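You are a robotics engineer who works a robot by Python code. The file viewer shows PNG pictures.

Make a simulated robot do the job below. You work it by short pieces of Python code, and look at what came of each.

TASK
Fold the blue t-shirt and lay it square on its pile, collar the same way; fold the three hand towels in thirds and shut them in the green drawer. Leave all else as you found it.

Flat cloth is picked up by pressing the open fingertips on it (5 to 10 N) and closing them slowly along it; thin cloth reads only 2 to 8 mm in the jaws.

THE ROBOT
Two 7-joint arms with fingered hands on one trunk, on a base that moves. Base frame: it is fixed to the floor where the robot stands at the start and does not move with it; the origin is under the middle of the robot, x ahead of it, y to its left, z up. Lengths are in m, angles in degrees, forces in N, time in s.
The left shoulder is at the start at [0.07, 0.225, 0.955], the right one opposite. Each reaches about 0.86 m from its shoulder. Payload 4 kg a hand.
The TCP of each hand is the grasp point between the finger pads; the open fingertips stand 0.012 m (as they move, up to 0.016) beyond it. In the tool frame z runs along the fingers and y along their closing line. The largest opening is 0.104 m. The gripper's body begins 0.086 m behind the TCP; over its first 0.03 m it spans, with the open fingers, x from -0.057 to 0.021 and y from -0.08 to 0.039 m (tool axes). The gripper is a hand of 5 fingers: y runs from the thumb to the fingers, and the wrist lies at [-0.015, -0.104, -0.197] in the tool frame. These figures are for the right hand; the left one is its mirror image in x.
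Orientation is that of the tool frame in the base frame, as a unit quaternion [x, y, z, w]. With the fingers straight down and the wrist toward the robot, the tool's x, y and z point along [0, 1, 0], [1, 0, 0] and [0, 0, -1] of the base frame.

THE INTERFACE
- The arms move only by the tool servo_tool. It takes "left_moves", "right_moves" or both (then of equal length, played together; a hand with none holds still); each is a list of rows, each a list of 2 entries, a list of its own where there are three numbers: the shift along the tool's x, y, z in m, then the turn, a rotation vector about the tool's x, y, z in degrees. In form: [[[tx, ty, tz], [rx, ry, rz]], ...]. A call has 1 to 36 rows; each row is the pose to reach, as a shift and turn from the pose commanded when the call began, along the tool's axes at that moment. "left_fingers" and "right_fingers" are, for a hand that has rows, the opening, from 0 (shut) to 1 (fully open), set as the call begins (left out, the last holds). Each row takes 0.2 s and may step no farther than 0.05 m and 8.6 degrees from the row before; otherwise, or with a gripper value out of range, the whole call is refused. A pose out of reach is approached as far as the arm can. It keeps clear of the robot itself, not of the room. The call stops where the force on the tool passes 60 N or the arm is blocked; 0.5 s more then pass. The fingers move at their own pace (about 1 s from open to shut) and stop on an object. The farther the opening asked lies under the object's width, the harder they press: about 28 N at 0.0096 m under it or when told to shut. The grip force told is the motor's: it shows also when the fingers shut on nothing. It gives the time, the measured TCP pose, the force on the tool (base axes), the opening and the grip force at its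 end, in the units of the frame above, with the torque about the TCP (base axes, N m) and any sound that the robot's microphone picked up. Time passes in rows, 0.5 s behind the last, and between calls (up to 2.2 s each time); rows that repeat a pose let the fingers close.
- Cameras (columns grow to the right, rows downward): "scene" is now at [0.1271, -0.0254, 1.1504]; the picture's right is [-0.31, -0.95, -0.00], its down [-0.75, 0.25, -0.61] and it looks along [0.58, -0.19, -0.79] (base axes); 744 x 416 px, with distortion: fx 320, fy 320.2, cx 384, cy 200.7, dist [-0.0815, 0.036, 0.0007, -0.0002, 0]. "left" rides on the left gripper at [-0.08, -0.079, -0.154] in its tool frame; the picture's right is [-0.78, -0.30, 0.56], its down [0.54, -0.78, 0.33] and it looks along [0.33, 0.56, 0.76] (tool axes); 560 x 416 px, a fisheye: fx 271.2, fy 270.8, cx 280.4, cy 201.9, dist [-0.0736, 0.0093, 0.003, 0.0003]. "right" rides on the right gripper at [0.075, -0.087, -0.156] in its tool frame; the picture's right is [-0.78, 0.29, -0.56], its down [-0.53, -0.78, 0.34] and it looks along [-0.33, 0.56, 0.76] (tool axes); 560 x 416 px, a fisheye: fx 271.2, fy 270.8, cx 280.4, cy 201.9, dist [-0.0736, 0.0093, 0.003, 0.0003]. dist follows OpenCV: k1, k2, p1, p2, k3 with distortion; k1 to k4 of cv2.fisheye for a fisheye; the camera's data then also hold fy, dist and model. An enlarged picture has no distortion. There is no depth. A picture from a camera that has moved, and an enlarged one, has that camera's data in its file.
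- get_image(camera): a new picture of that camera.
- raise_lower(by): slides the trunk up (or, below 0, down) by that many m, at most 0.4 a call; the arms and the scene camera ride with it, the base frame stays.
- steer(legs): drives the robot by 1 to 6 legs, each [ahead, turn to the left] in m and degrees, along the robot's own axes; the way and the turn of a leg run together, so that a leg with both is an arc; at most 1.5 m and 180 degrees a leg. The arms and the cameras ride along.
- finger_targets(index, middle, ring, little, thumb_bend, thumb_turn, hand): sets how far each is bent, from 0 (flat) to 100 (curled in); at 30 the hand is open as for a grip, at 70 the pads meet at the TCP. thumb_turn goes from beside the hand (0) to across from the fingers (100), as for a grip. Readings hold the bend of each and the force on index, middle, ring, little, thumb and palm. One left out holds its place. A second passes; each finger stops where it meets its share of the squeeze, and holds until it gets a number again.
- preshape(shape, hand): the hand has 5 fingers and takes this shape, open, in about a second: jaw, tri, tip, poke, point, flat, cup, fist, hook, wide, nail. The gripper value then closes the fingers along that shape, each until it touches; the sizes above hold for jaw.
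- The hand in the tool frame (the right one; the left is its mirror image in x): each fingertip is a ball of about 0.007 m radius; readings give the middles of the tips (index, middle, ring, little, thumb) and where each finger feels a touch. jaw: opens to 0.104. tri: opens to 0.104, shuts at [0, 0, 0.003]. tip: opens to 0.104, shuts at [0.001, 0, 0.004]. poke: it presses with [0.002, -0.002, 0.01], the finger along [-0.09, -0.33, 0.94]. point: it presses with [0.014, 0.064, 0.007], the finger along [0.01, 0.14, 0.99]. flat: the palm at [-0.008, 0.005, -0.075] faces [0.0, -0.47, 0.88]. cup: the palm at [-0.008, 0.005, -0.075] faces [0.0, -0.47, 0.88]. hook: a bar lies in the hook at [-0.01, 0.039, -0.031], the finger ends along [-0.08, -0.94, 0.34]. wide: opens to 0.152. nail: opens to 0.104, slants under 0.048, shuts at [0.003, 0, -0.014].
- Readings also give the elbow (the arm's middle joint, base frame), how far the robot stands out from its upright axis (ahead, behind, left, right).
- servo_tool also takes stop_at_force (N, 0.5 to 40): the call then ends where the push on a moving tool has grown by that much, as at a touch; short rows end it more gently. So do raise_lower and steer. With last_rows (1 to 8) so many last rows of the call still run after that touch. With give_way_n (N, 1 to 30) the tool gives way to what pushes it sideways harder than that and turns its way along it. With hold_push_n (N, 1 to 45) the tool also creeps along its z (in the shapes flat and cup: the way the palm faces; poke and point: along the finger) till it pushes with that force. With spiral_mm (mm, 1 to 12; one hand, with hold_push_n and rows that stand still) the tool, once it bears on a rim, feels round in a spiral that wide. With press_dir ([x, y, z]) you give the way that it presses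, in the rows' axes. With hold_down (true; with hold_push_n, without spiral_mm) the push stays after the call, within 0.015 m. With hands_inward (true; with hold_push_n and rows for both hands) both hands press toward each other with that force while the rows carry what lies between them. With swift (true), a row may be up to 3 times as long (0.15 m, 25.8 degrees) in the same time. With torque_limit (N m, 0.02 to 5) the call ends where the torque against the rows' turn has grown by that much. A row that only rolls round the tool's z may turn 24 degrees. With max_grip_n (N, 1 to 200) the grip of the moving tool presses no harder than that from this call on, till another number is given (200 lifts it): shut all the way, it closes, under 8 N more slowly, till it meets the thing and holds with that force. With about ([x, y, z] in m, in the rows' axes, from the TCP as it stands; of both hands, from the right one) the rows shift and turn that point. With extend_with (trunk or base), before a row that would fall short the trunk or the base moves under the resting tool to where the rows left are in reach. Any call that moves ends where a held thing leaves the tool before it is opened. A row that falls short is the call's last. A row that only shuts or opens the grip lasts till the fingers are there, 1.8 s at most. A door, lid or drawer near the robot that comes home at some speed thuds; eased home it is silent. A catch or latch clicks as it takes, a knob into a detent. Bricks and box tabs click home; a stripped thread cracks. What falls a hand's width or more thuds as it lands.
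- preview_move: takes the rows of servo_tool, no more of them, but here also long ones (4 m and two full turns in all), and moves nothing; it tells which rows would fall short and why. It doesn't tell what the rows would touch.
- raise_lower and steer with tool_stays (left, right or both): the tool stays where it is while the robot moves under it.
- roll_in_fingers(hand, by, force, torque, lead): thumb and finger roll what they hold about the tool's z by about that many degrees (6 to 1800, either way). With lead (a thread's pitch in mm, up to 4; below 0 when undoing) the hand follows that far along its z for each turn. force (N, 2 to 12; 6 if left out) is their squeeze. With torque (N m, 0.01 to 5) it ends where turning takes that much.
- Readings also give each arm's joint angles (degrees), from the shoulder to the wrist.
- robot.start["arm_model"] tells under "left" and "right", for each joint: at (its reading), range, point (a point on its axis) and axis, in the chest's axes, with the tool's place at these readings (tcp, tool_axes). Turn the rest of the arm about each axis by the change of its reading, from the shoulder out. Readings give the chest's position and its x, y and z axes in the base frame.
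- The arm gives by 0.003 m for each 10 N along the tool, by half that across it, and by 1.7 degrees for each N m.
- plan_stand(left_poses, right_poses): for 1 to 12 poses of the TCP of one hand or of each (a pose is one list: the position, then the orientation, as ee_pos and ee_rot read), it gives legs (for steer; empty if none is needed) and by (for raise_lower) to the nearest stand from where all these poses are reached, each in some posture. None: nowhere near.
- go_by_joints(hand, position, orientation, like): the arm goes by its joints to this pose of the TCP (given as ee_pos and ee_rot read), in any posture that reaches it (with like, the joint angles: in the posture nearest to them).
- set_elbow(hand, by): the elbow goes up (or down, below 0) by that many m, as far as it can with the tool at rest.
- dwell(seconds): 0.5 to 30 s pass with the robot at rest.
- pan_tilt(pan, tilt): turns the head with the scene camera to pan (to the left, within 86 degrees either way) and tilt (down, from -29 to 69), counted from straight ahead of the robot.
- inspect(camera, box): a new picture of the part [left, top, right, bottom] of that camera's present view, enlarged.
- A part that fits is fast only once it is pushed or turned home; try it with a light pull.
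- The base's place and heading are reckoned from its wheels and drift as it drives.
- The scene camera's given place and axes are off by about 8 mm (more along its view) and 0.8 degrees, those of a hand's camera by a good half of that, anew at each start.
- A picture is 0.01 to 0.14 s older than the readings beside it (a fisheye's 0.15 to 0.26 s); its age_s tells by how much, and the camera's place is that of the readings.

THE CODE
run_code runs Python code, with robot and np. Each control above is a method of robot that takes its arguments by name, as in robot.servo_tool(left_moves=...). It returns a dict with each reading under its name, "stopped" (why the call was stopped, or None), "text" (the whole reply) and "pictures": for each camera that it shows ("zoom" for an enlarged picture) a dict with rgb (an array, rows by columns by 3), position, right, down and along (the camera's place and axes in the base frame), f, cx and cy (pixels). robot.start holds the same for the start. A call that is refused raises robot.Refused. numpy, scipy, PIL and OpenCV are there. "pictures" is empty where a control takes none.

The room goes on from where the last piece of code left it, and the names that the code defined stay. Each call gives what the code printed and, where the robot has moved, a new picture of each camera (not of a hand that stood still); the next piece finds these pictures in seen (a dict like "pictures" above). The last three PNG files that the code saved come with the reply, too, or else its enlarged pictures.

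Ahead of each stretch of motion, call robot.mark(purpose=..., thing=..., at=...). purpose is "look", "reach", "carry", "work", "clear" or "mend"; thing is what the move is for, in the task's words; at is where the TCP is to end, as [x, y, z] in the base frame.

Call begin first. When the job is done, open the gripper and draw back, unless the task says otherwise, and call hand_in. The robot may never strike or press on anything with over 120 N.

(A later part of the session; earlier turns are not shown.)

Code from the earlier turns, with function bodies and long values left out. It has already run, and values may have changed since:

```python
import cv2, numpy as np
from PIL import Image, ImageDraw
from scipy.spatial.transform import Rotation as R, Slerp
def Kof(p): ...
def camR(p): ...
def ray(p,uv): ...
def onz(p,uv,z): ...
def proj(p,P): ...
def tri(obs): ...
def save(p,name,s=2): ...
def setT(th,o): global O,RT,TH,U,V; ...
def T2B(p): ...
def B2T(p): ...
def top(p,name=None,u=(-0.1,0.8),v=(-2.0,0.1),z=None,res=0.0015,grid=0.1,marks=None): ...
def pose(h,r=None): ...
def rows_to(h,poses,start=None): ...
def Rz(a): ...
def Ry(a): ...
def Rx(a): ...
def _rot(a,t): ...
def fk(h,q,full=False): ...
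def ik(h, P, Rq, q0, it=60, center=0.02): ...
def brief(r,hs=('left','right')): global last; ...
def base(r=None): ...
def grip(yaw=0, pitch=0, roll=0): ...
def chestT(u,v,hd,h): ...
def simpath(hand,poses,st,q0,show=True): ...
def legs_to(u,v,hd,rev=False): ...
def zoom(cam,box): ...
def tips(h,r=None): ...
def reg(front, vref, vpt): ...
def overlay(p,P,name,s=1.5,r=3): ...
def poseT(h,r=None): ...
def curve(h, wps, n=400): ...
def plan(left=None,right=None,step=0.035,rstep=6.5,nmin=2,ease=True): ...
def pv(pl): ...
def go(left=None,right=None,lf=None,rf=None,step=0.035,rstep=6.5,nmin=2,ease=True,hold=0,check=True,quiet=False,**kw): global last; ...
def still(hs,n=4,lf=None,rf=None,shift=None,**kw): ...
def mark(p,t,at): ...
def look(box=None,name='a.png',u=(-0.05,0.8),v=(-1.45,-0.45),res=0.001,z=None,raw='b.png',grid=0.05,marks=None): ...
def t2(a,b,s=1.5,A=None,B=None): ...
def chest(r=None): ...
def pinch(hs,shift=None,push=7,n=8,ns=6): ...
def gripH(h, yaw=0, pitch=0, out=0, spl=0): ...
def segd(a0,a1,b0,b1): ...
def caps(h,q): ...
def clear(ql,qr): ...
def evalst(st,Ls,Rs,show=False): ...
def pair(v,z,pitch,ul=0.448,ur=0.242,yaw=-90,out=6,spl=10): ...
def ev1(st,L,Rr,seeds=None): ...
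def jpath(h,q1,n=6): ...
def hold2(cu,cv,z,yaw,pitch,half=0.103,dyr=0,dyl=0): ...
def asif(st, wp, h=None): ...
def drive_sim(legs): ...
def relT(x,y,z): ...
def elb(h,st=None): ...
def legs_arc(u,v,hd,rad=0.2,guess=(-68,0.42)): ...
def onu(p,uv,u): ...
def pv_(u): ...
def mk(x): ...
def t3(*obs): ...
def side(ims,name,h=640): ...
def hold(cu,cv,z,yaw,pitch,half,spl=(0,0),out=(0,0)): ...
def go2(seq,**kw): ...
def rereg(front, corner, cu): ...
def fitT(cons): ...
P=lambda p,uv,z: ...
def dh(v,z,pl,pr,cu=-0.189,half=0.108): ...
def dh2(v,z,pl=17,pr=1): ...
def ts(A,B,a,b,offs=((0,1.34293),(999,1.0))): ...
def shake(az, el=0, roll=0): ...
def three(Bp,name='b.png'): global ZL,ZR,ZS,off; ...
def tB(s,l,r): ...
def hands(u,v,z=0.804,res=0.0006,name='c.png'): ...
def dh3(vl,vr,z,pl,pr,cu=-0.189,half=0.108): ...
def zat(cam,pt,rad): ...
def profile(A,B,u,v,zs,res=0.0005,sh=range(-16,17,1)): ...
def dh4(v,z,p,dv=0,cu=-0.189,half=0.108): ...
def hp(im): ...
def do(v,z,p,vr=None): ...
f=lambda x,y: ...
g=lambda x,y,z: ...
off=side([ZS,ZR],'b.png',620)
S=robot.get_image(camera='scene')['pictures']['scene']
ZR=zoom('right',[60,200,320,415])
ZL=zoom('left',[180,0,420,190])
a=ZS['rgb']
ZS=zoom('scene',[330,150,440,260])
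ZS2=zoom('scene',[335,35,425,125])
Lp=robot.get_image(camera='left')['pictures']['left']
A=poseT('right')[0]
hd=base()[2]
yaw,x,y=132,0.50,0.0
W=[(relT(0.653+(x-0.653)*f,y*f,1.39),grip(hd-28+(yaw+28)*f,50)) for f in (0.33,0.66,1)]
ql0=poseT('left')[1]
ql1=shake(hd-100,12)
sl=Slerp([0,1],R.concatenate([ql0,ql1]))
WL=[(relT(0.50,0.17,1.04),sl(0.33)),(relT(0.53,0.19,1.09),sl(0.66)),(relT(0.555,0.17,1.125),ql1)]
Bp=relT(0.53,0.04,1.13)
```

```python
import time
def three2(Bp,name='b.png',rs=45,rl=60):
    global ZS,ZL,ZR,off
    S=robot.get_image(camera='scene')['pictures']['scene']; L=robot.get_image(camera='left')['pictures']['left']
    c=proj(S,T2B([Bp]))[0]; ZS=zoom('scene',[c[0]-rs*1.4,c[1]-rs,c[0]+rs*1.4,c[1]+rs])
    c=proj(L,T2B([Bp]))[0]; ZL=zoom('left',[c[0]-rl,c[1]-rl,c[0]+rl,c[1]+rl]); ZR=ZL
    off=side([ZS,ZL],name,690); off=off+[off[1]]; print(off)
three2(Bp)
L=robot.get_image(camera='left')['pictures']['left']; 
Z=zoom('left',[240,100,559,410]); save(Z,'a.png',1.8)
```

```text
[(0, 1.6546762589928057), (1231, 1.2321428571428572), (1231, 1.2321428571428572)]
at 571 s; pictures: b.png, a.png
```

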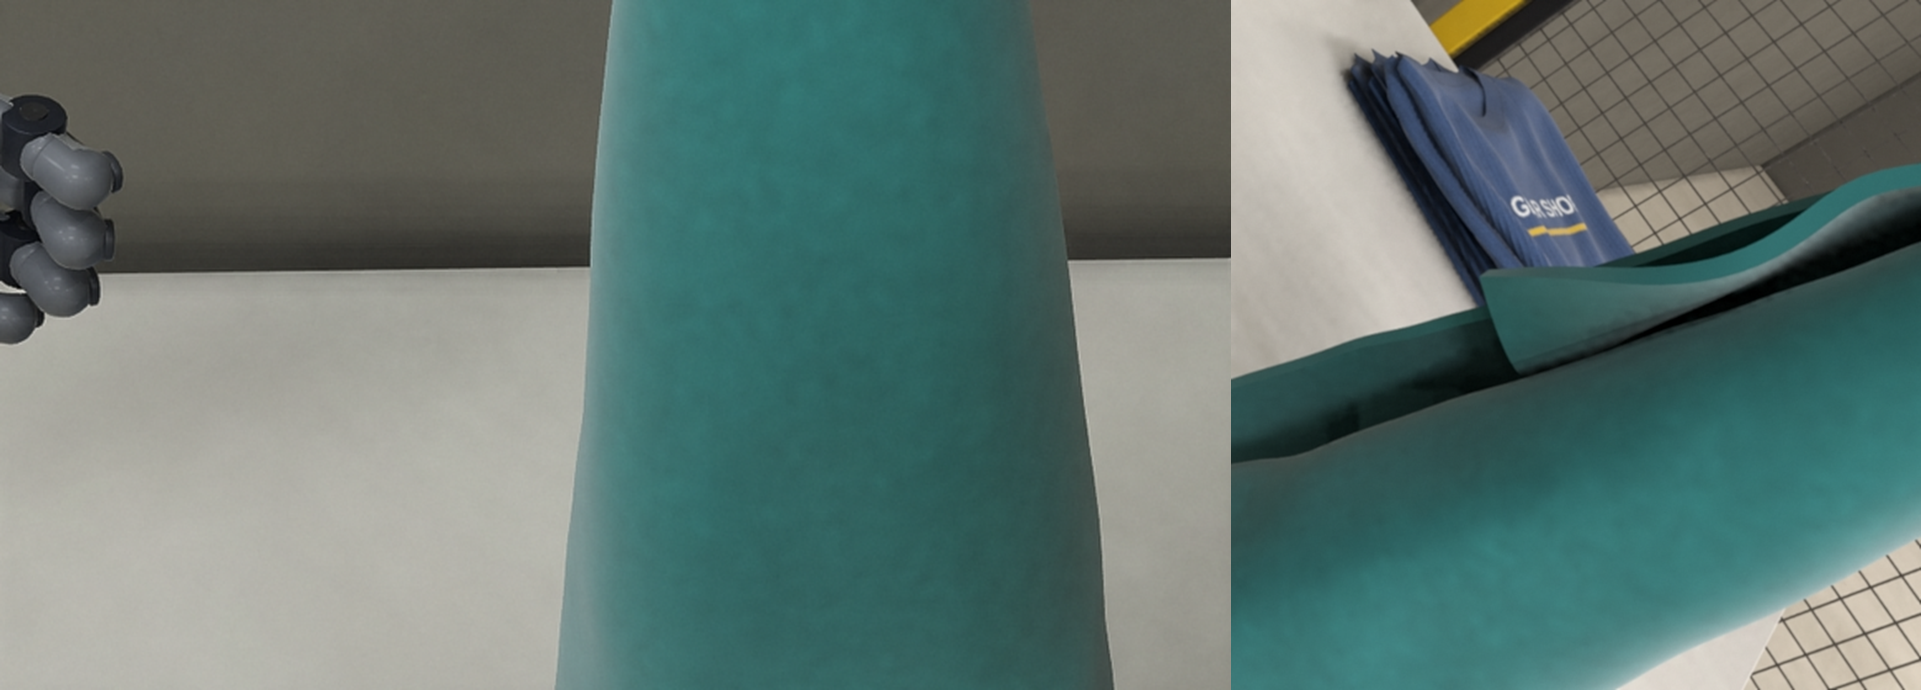

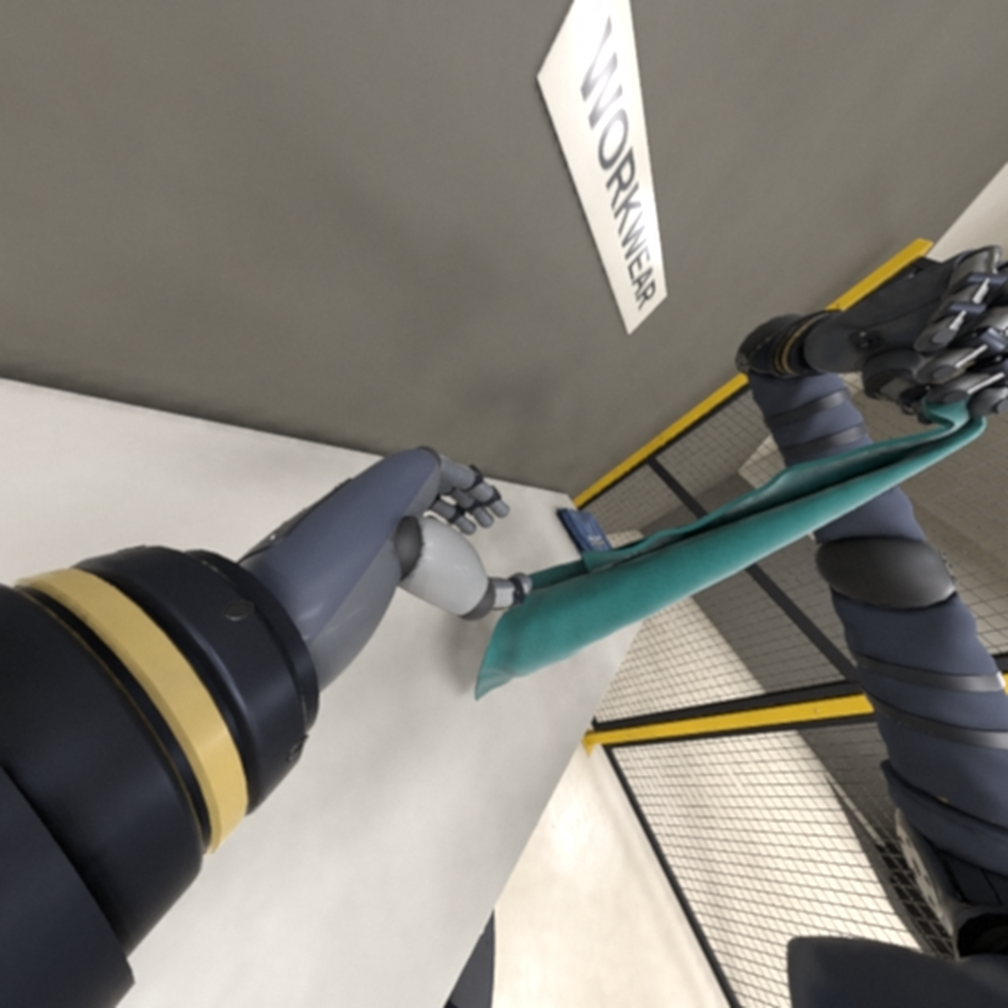

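```python
A=poseT('right')[0]
def rayT(p,uv,zs): return [B2T(onz(p,[uv],z)[0]).round(4) for z in zs]
print('A',A,'cam',B2T(ZL['position']))
for nm,px in [('B',(1485,271)),('hem',(1518,375))]:
    print(nm,rayT(ZL,((px[0]-1231)/1.23214,px[1]/1.23214),[1.12,1.125,1.13,1.135]))
# scene silhouettes of the roll at about B's height
S=robot.get_image(camera='scene')['pictures']['scene']
cs=B2T(S['position']); print(cs)
for px in [(585,350),(1078,350)]:
    print(rayT(ZS,(px[0]/1.65468,px[1]/1.65468),[1.10,1.13,1.16]))
ims=[]
c=proj(L,T2B([Bp]))[0]
for i in range(4):
    ims.append(zoom('left',[c[0]-45,c[1]-45,c[0]+45,c[1]+45]))
print(side(ims,'b.png',480))
```

```text
A [ 0.2605 -0.8032  1.3904] cam [ 0.2686 -0.4893  1.2342]
B [array([ 0.3018, -0.7819,  1.12  ]), array([ 0.3003, -0.7691,  1.125 ]), array([ 0.2989, -0.7563,  1.13  ]), array([ 0.2974, -0.7434,  1.135 ])]
hem [array([ 0.2764, -0.764 ,  1.12  ]), array([ 0.276 , -0.7519,  1.125 ]), array([ 0.2757, -0.7399,  1.13  ]), array([ 0.2754, -0.7279,  1.135 ])]
[-0.0917 -0.7986  1.4334]
[array([ 0.3272, -0.7528,  1.1   ]), array([ 0.2895, -0.7569,  1.13  ]), array([ 0.2518, -0.761 ,  1.16  ])]
[array([ 0.3248, -0.8606,  1.1   ]), array([ 0.2873, -0.855 ,  1.13  ]), array([ 0.2498, -0.8494,  1.16  ])]
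[(0, 0.8571428571428571), (480, 0.8571428571428571), (960, 0.8571428571428571), (1440, 0.8571428571428571)]
at 571 s; pictures: b.png
```

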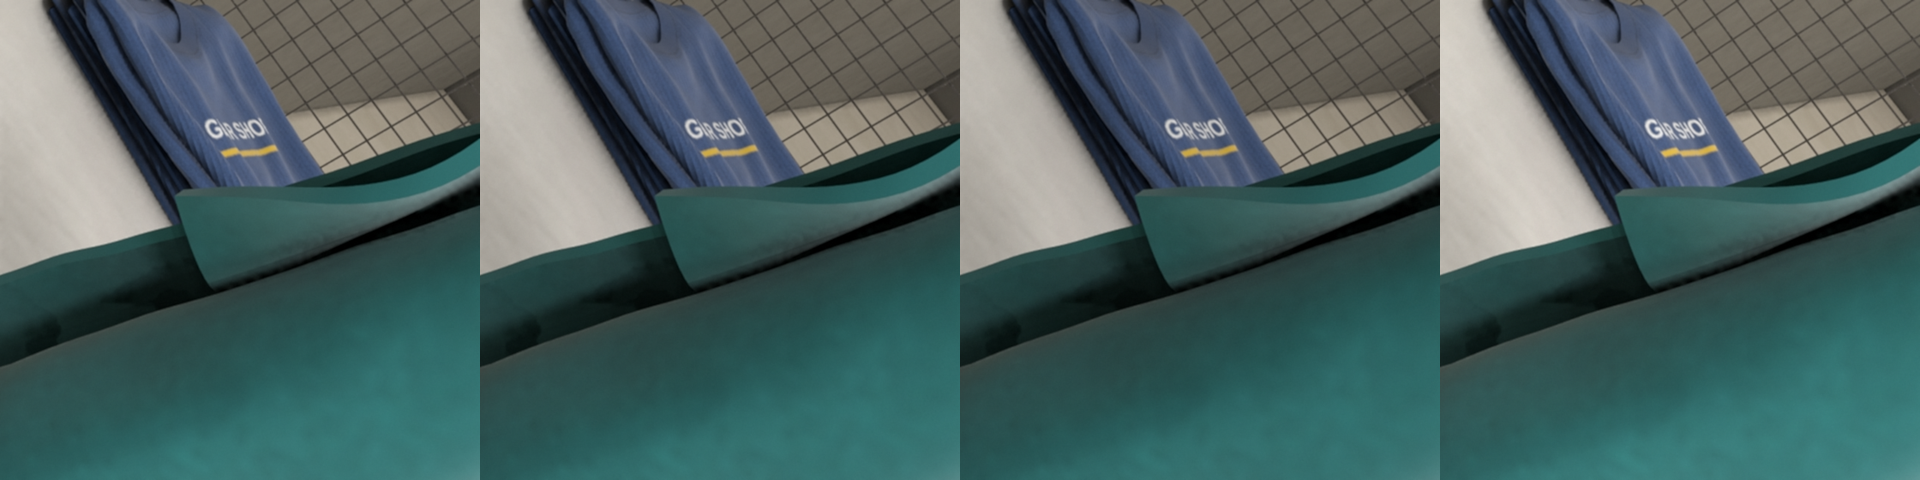

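```python
B=np.array([0.2995,-0.762,1.128]); az=-122
dz=np.array([np.cos(np.radians(az)),np.sin(np.radians(az)),0]); dy=np.array([-dz[1],dz[0],0])
G=B+0.017*dz+0.006*dy+[0,0,0.018]; print(G)
mark('reach','teal hand towel',G)
go(left=[(G-0.075*dz,shake(az+8,10)),(G-0.042*dz,shake(az,8))],lf=0.32,step=0.02,rstep=5)
three2(B,rs=40,rl=60)
print(B2T(tips('left')).round(3))
```

```text
[ 0.2956 -0.7796  1.146 ]
t=572.7 stopped=None
left T=[ 0.3174 -0.7435  1.1458] F=[-5.5 -2.8 -3.8] w=0.0341 g=0.2 ff=[0.0, 0.0, 0.1, 0.0, 0.0, 0.0] q=[54, 36, -38, 84, 126, -61, 24]
  | left joints allow a turn about the tool's z of: [90.0, -110.0]
[(0, 1.6546762589928057), (1231, 1.2321428571428572), (1231, 1.2321428571428572)]
[[ 0.335 -0.759  1.152]
 [ 0.336 -0.759  1.134]
 [ 0.34  -0.752  1.118]
 [ 0.35  -0.742  1.105]
 [ 0.296 -0.732  1.146]]
at 573 s; pictures: scene, left, b.png
```

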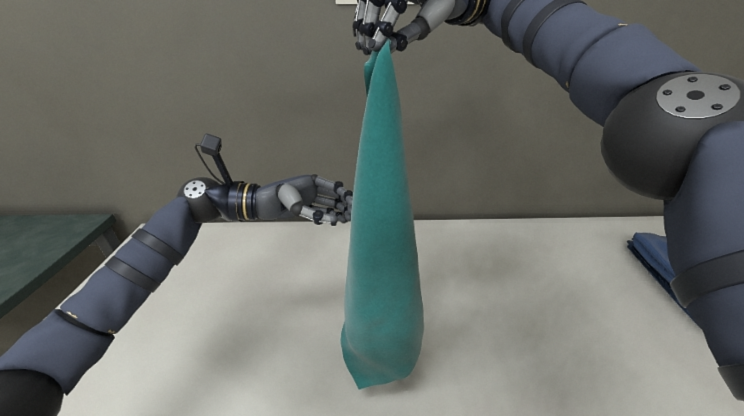

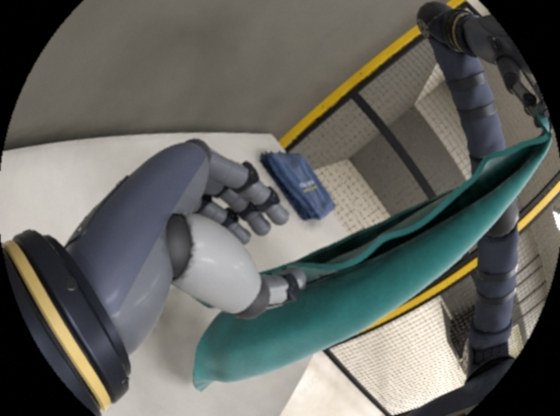

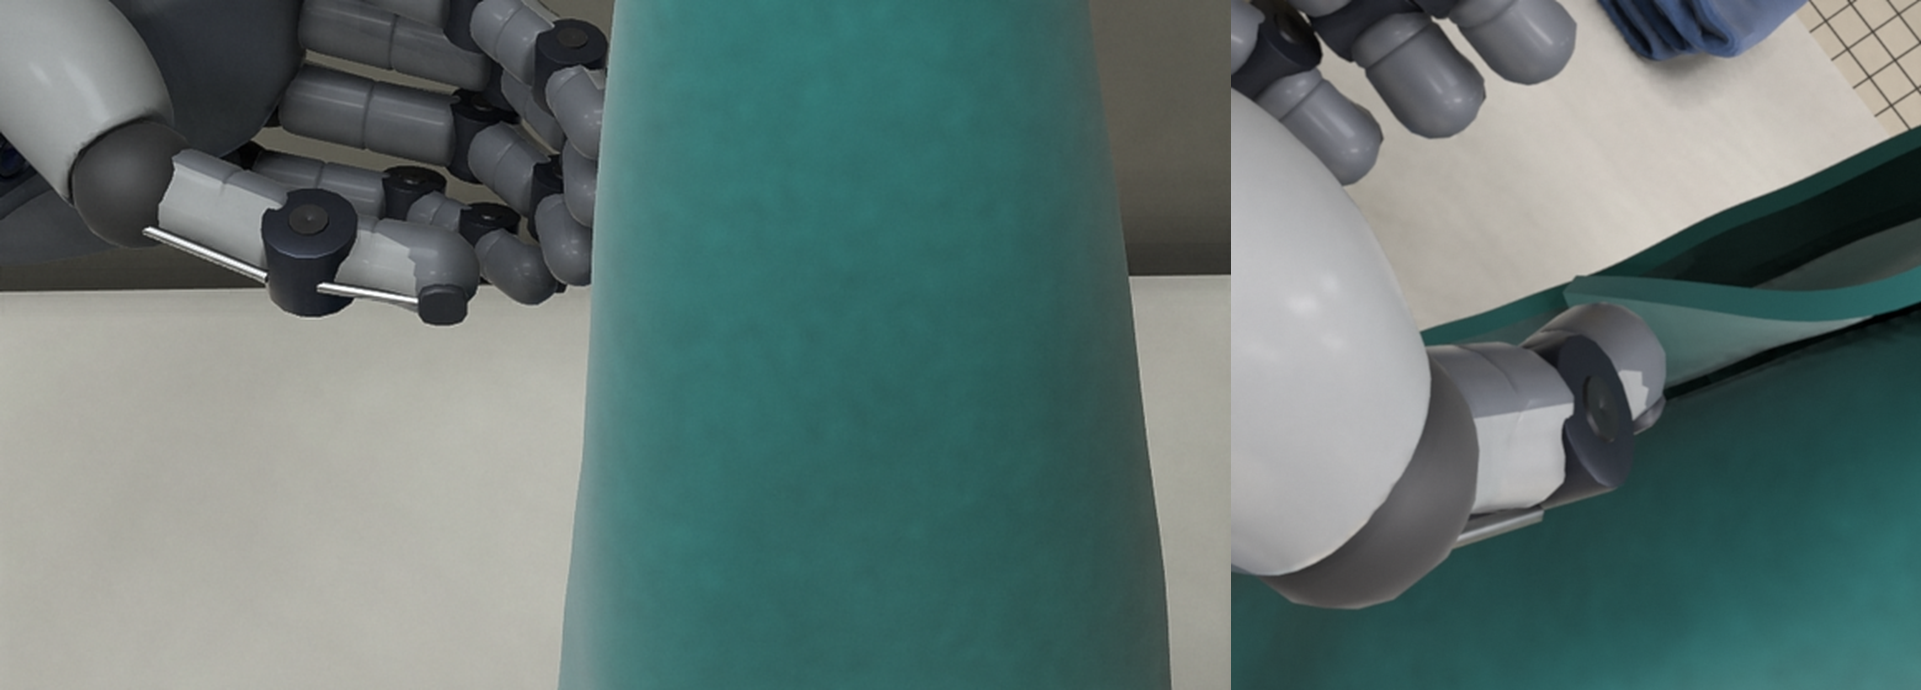

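```python
print('cam',B2T(ZL['position']))
print('B',t3((ims[0],(178,192),0.857143),(ZL,(1570-1231,284),1.23214)))
for nm,px in [('B',(1570,284)),('edge',(1800,305)),('rollsil',(1750,362))]:
    print(nm,rayT(ZL,((px[0]-1231)/1.23214,px[1]/1.23214),[1.12,1.125,1.13,1.15,1.16,1.17]))
ZL0=ZL
three2(B,rs=40,rl=60)
```

```text
cam [ 0.3259 -0.5828  1.2465]
B (array([ 0.3015, -0.7774,  1.1209]), [0.0003, 0.0003])
B [array([ 0.3015, -0.7784,  1.12  ]), array([ 0.3025, -0.7707,  1.125 ]), array([ 0.3034, -0.763 ,  1.13  ]), array([ 0.3073, -0.732 ,  1.15  ]), array([ 0.3092, -0.7166,  1.16  ]), array([ 0.3111, -0.7011,  1.17  ])]
edge [array([ 0.2635, -0.8439,  1.12  ]), array([ 0.2659, -0.8335,  1.125 ]), array([ 0.2684, -0.8232,  1.13  ]), array([ 0.2783, -0.7819,  1.15  ]), array([ 0.2832, -0.7613,  1.16  ]), array([ 0.2882, -0.7407,  1.17  ])]
rollsil [array([ 0.2669, -0.812 ,  1.12  ]), array([ 0.2692, -0.803 ,  1.125 ]), array([ 0.2715, -0.7939,  1.13  ]), array([ 0.2809, -0.7577,  1.15  ]), array([ 0.2855, -0.7395,  1.16  ]), array([ 0.2902, -0.7214,  1.17  ])]
[(0, 1.6546762589928057), (1231, 1.2321428571428572), (1231, 1.2321428571428572)]
at 573 s; pictures: b.png
```

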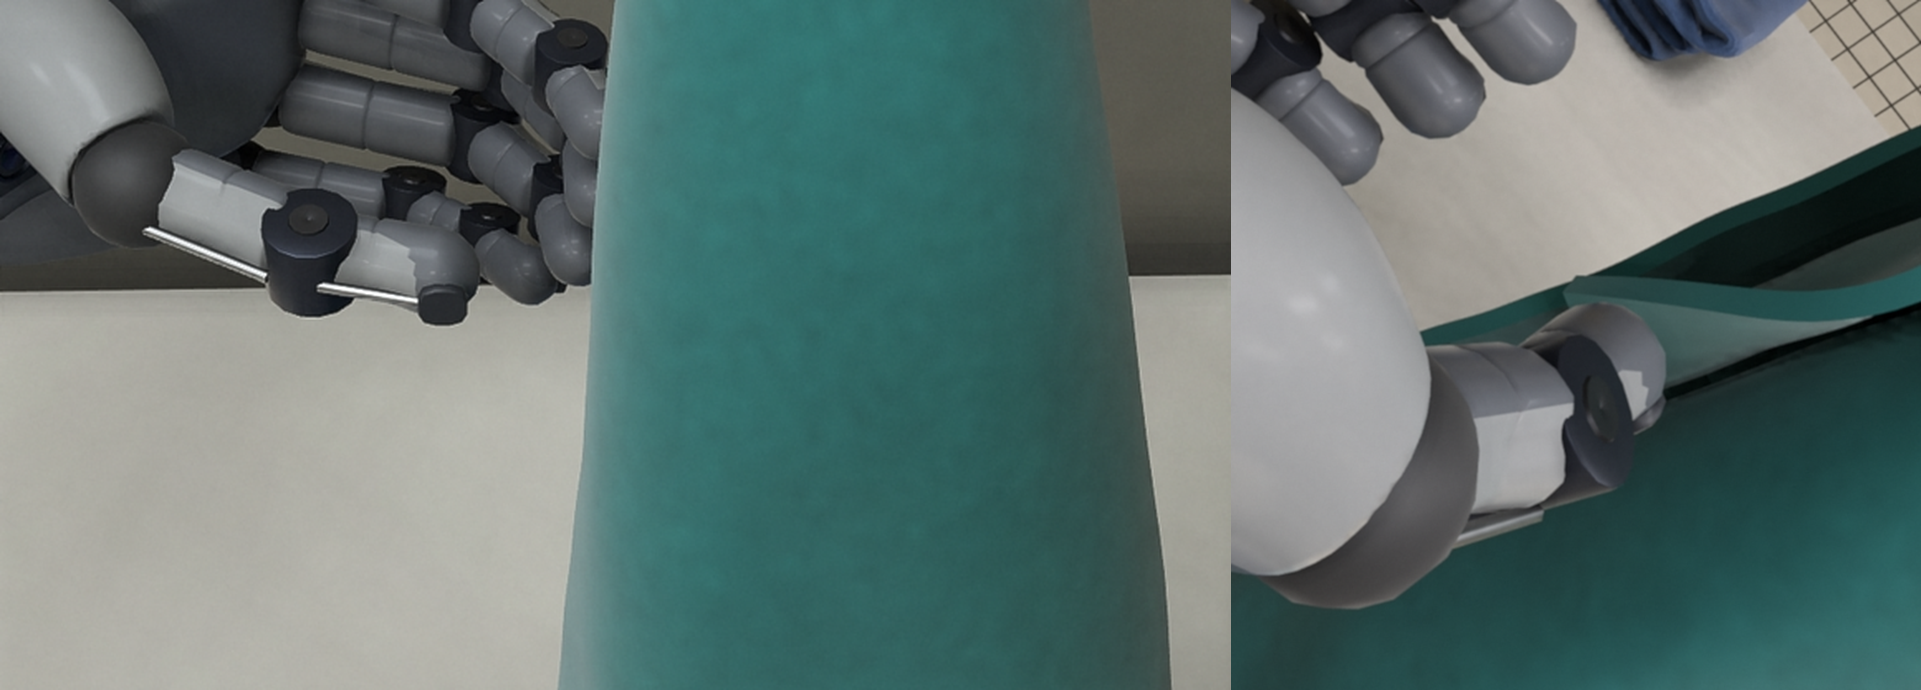

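```python
def edge3(p1,pts1,p2,pts2):
    pts1=np.array(pts1,float); dense=np.c_[np.interp(np.linspace(0,len(pts1)-1,400),range(len(pts1)),pts1[:,0]),np.interp(np.linspace(0,len(pts1)-1,400),range(len(pts1)),pts1[:,1])]
    c=np.array(p2['position']); out=[]
    for uv in pts2:
        d=onz(p2,[uv],c[2]-0.1)[0]-c; d/=np.linalg.norm(d); ts_=np.linspace(0.1,0.45,700); X=c+ts_[:,None]*d
        q=proj(p1,X); e=np.linalg.norm(q[:,None]-dense[None],axis=2).min(1); i=e.argmin(); out.append((B2T(X[i]).round(3),round(e[i],1)))
    return out
f1=lambda L:[(x/0.857143,y/0.857143) for x,y in L]; f2=lambda L:[((x-1231)/1.23214,y/1.23214) for x,y in L]
print('D edge',edge3(ims[0],f1([(0,277),(75,250),(170,229),(290,188),(380,158),(475,127)]),ZL0,f2([(1425,335),(1530,300),(1620,268),(1720,215),(1800,187),(1915,136)])))
print('B edge',edge3(ims[0],f1([(180,193),(260,194),(360,196),(420,180),(478,152)]),ZL0,f2([(1572,286),(1650,291),(1720,298),(1800,305),(1860,298),(1915,282)])))
print('roll sil',edge3(ims[0],f1([(0,366),(120,320),(215,294),(350,250),(478,210)]),ZL0,f2([(1670,397),(1750,363),(1850,330)])))
```

```text
D edge [(array([ 0.306, -0.802,  1.07 ]), np.float64(0.2)), (array([ 0.3  , -0.806,  1.093]), np.float64(0.2)), (array([ 0.295, -0.808,  1.112]), np.float64(0.4)), (array([ 0.292, -0.818,  1.131]), np.float64(0.7)), (array([ 0.288, -0.816,  1.148]), np.float64(0.1)), (array([ 0.284, -0.821,  1.169]), np.float64(0.5))]
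B edge [(array([ 0.301, -0.777,  1.121]), np.float64(3.4)), (array([ 0.294, -0.775,  1.134]), np.float64(0.5)), (array([ 0.288, -0.771,  1.145]), np.float64(0.1)), (array([ 0.281, -0.769,  1.156]), np.float64(0.4)), (array([ 0.278, -0.769,  1.165]), np.float64(0.1)), (array([ 0.276, -0.769,  1.173]), np.float64(0.2))]
roll sil [(array([ 0.275, -0.788,  1.117]), np.float64(0.4)), (array([ 0.272, -0.791,  1.132]), np.float64(0.6)), (array([ 0.269, -0.789,  1.151]), np.float64(0.5))]
at 573 s; pictures: none, as the robot has not moved
```

```python
az=-130
dz=np.array([np.cos(np.radians(az)),np.sin(np.radians(az)),0]); dy=np.array([-dz[1],dz[0],0])
Tt=np.array([0.277,-0.780,1.133]); G=Tt+0.024*dy-0.003*dz; print(G)
mark('reach','teal hand towel',G)
go(left=[(G-0.028*dz-0.003*dy+[0,0,0.002],shake(az+2,8)),(G,shake(az,8))],step=0.012,rstep=4)
three2(B,rs=40,rl=60)
print(B2T(tips('left')).round(3))
```

```text
[ 0.2973 -0.7931  1.133 ]
t=574.6 stopped=None
left T=[ 0.298  -0.7938  1.1332] F=[-3.8 -1.9 -3.2] w=0.0341 g=0.1 ff=[0.1, 0.0, 0.1, 0.0, 0.1, 0.0] q=[55, 30, -42, 81, 126, -64, 21]
  | left joints allow a turn about the tool's z of: [90.0, -110.0]
[(0, 1.6546762589928057), (1231, 1.2321428571428572), (1231, 1.2321428571428572)]
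[[ 0.313 -0.812  1.139]
 [ 0.315 -0.812  1.122]
 [ 0.319 -0.806  1.106]
 [ 0.33  -0.797  1.092]
 [ 0.278 -0.78   1.133]]
at 576 s; pictures: scene, left, b.png
```

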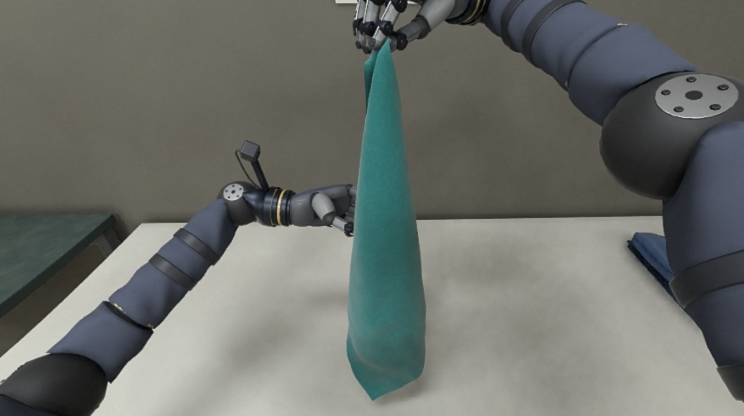

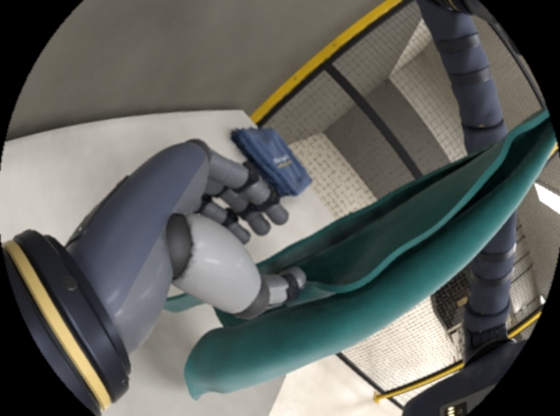

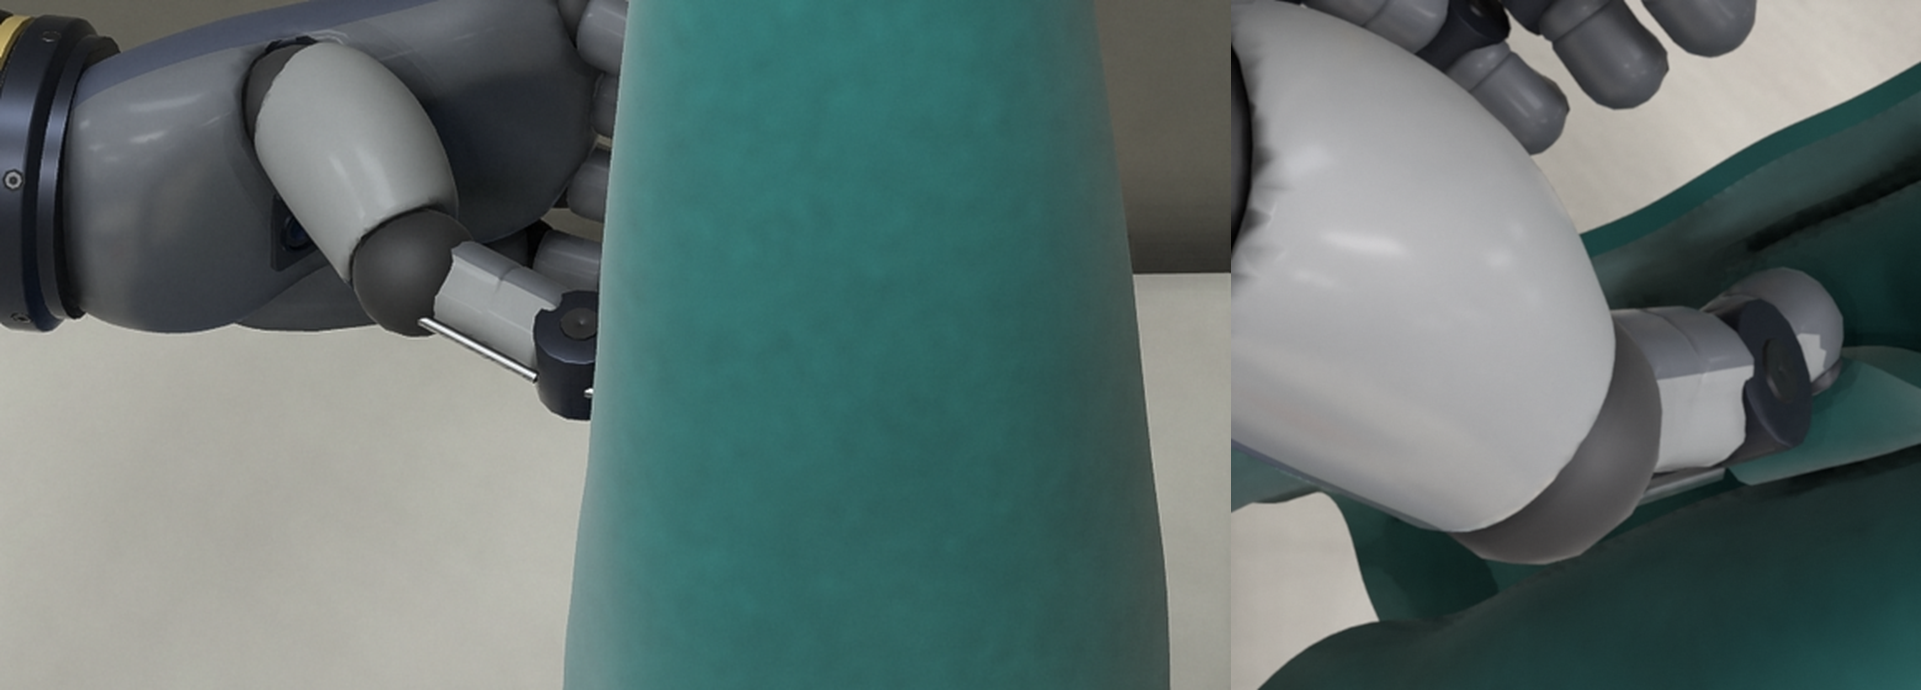

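```python
Z1=zoom('left',[220,200,400,380]); Z2=zoom('left',[265,245,355,335]); print(side([Z1,Z2],'b.png',900))
```

```text
[(0, 1.6071428571428572), (900, 1.6071428571428572)]
at 578 s; pictures: b.png
```

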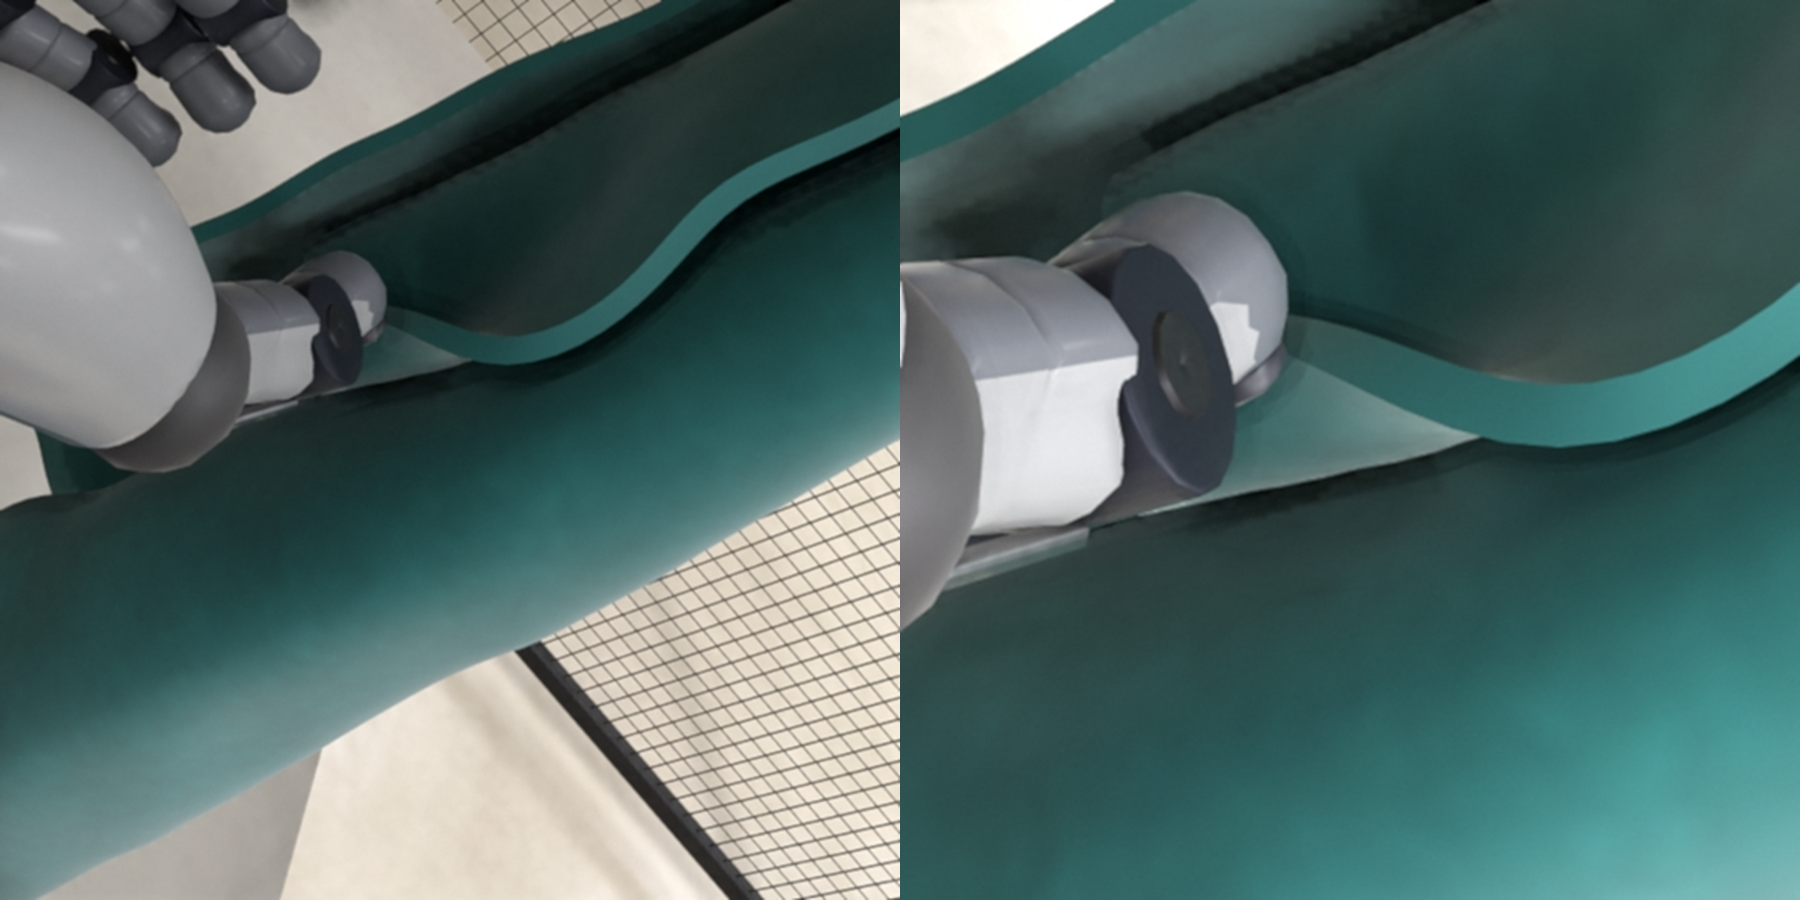

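```python
az=-155
dz=np.array([np.cos(np.radians(az)),np.sin(np.radians(az)),0]); dy=np.array([-dz[1],dz[0],0])
Pf=np.array([0.287,-0.783,1.128]); G=Pf-0.028*dz; print(G)
mark('mend','teal hand towel',G)
W=[(np.array([0.310,-0.779,1.131]),shake(-140,8)),(G,shake(az,8))]
print(pv(plan(left=W,step=0.012,rstep=5)))
go(left=W,step=0.012,rstep=5,lf=0.25)
print(B2T(tips('left')).round(3))
Z1=zoom('left',[220,180,400,360]); Z2=zoom('left',[245,215,335,305]); print(side([Z1,Z2],'b.png',900))
```

```text
[ 0.3124 -0.7712  1.128 ]
['every row is in reach']
t=580.3 stopped=None
left T=[ 0.3116 -0.7711  1.1285] F=[-4.1 -3.1 -4.9] w=0.0266 g=0.2 ff=[0.0, 0.0, 0.0, 0.1, 0.0, 0.0] q=[70, 13, -45, 40, 131, -102, 2]
  | left joints allow a turn about the tool's z of: [30.0, -70.0]
[[ 0.315 -0.791  1.133]
 [ 0.318 -0.791  1.117]
 [ 0.322 -0.788  1.101]
 [ 0.337 -0.784  1.087]
 [ 0.3   -0.753  1.129]]
[(0, 1.6071428571428572), (900, 1.6071428571428572)]
at 581 s; pictures: scene, left, b.png
```

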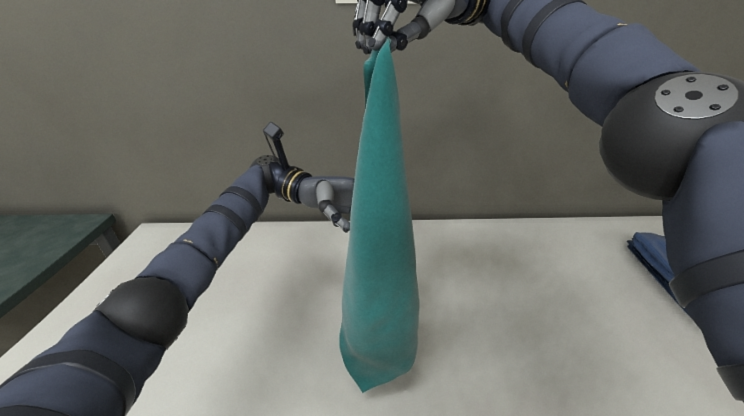

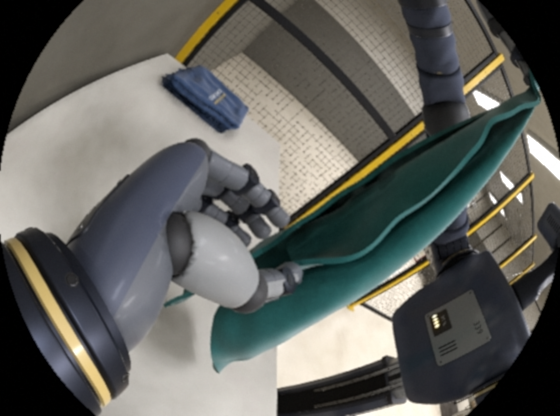

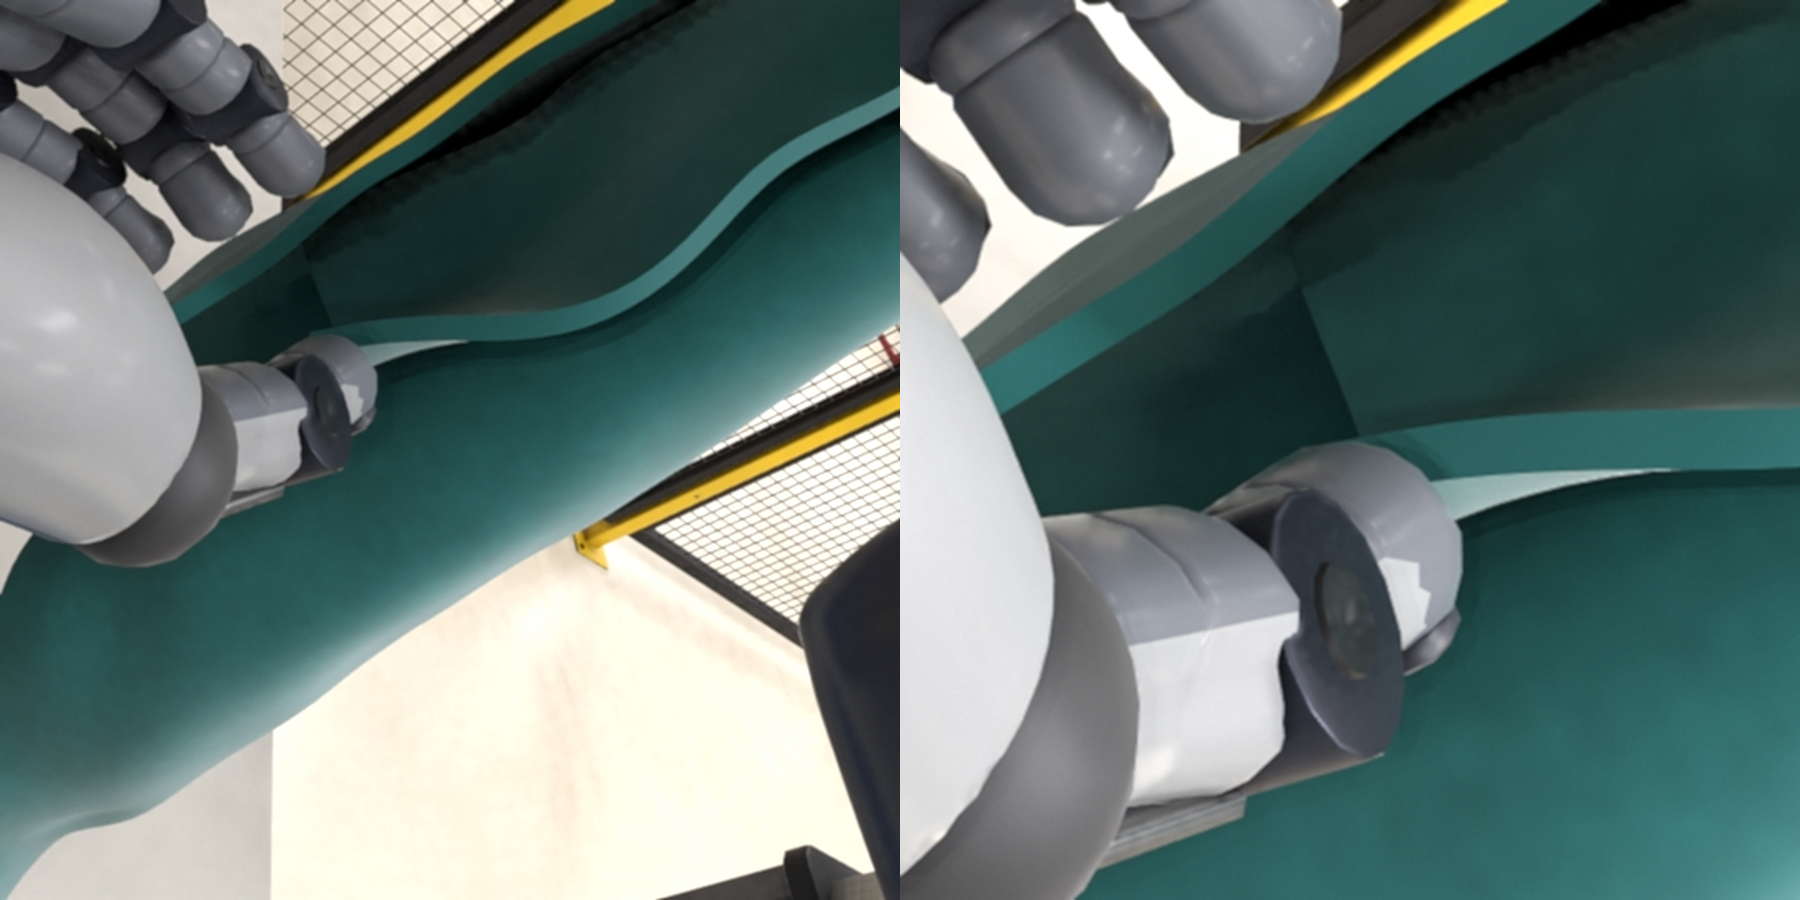

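```python
g1=lambda L:[(x/1.607143,y/1.607143) for x,y in L]
Be=g1([(350,333),(420,328),(500,326),(570,321),(640,292),(700,230),(760,172),(880,108)])
print('cam',B2T(Z1['position']))
print('B edge',edge3(ims[0],f1([(180,193),(260,194),(360,196),(420,180),(478,152)]),Z1,Be[:4]))
print('D edge',edge3(ims[0],f1([(0,277),(75,250),(170,229),(290,188),(380,158),(475,127)]),Z1,g1([(185,312),(270,255),(350,190),(460,118)])))
Z3=zoom('left',[220,180,400,360])
I=Image.fromarray(Z3['rgb'].astype(np.uint8)).resize((900,900),Image.LANCZOS); d=ImageDraw.Draw(I)
for X in [(0.301,-0.777,1.121),(0.294,-0.775,1.134),(0.288,-0.771,1.145),(0.281,-0.769,1.156),(0.276,-0.769,1.173),(0.3,-0.806,1.093),(0.295,-0.808,1.112),(0.292,-0.818,1.131),(0.288,-0.816,1.148)]:
    c=proj(Z3,T2B([X]))[0]*1.607143; d.ellipse([c[0]-4,c[1]-4,c[0]+4,c[1]+4],outline=(255,255,0))
side([Z1,np.array(I)],'b.png',900)
```

```text
cam [ 0.4071 -0.6393  1.23  ]
B edge [(array([ 0.297, -0.766,  1.13 ]), np.float64(0.6)), (array([ 0.291, -0.764,  1.141]), np.float64(0.5)), (array([ 0.285, -0.761,  1.153]), np.float64(0.8)), (array([ 0.279, -0.759,  1.163]), np.float64(0.1))]
D edge [(array([ 0.302, -0.796,  1.086]), np.float64(0.1)), (array([ 0.296, -0.803,  1.106]), np.float64(0.5)), (array([ 0.292, -0.81 ,  1.127]), np.float64(0.3)), (array([ 0.287, -0.815,  1.154]), np.float64(0.6))]
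at 581 s; pictures: b.png
```

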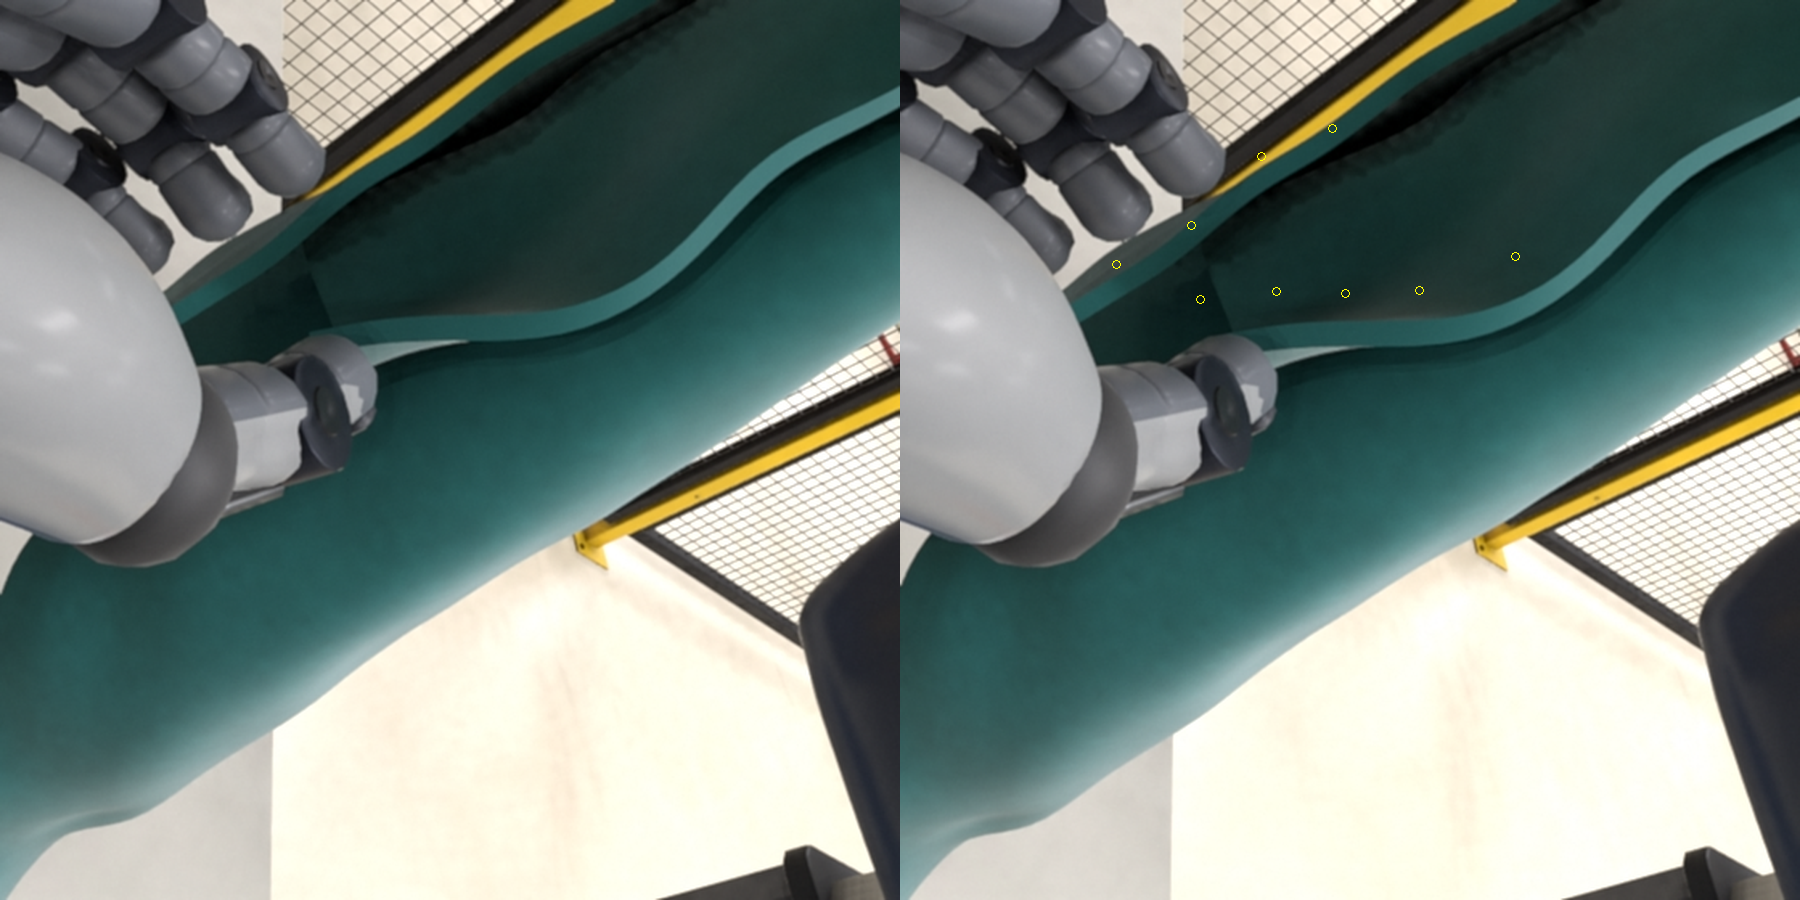

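```python
G=np.array([0.2865,-0.7818,1.1325])
mark('reach','teal hand towel',G)
W=[(np.array([0.298,-0.7725,1.132]),shake(-154,20)),(G,shake(-152,29))]
print(pv(plan(left=W,step=0.012,rstep=5)))
go(left=W,step=0.012,rstep=5,lf=0.2)
print(B2T(tips('left')).round(3))
Z1=zoom('left',[220,180,400,360]); Z2=zoom('left',[245,205,335,295]); print(side([Z1,Z2],'b.png',900))
```

```text
['every row is in reach']
t=582.4 stopped=None
left T=[ 0.2877 -0.7817  1.1318] F=[-6.8 -2.4 -2.4] w=0.0195 g=0.1 ff=[0.0, 0.0, 0.1, 0.0, 0.0, 0.1] q=[70, 22, -48, 65, 122, -89, 4]
  | left joints allow a turn about the tool's z of: [50.0, -110.0]
[[ 0.29  -0.8    1.135]
 [ 0.297 -0.796  1.12 ]
 [ 0.308 -0.792  1.107]
 [ 0.325 -0.785  1.1  ]
 [ 0.277 -0.766  1.131]]
[(0, 1.6071428571428572), (900, 1.6071428571428572)]
at 583 s; pictures: scene, left, b.png
```

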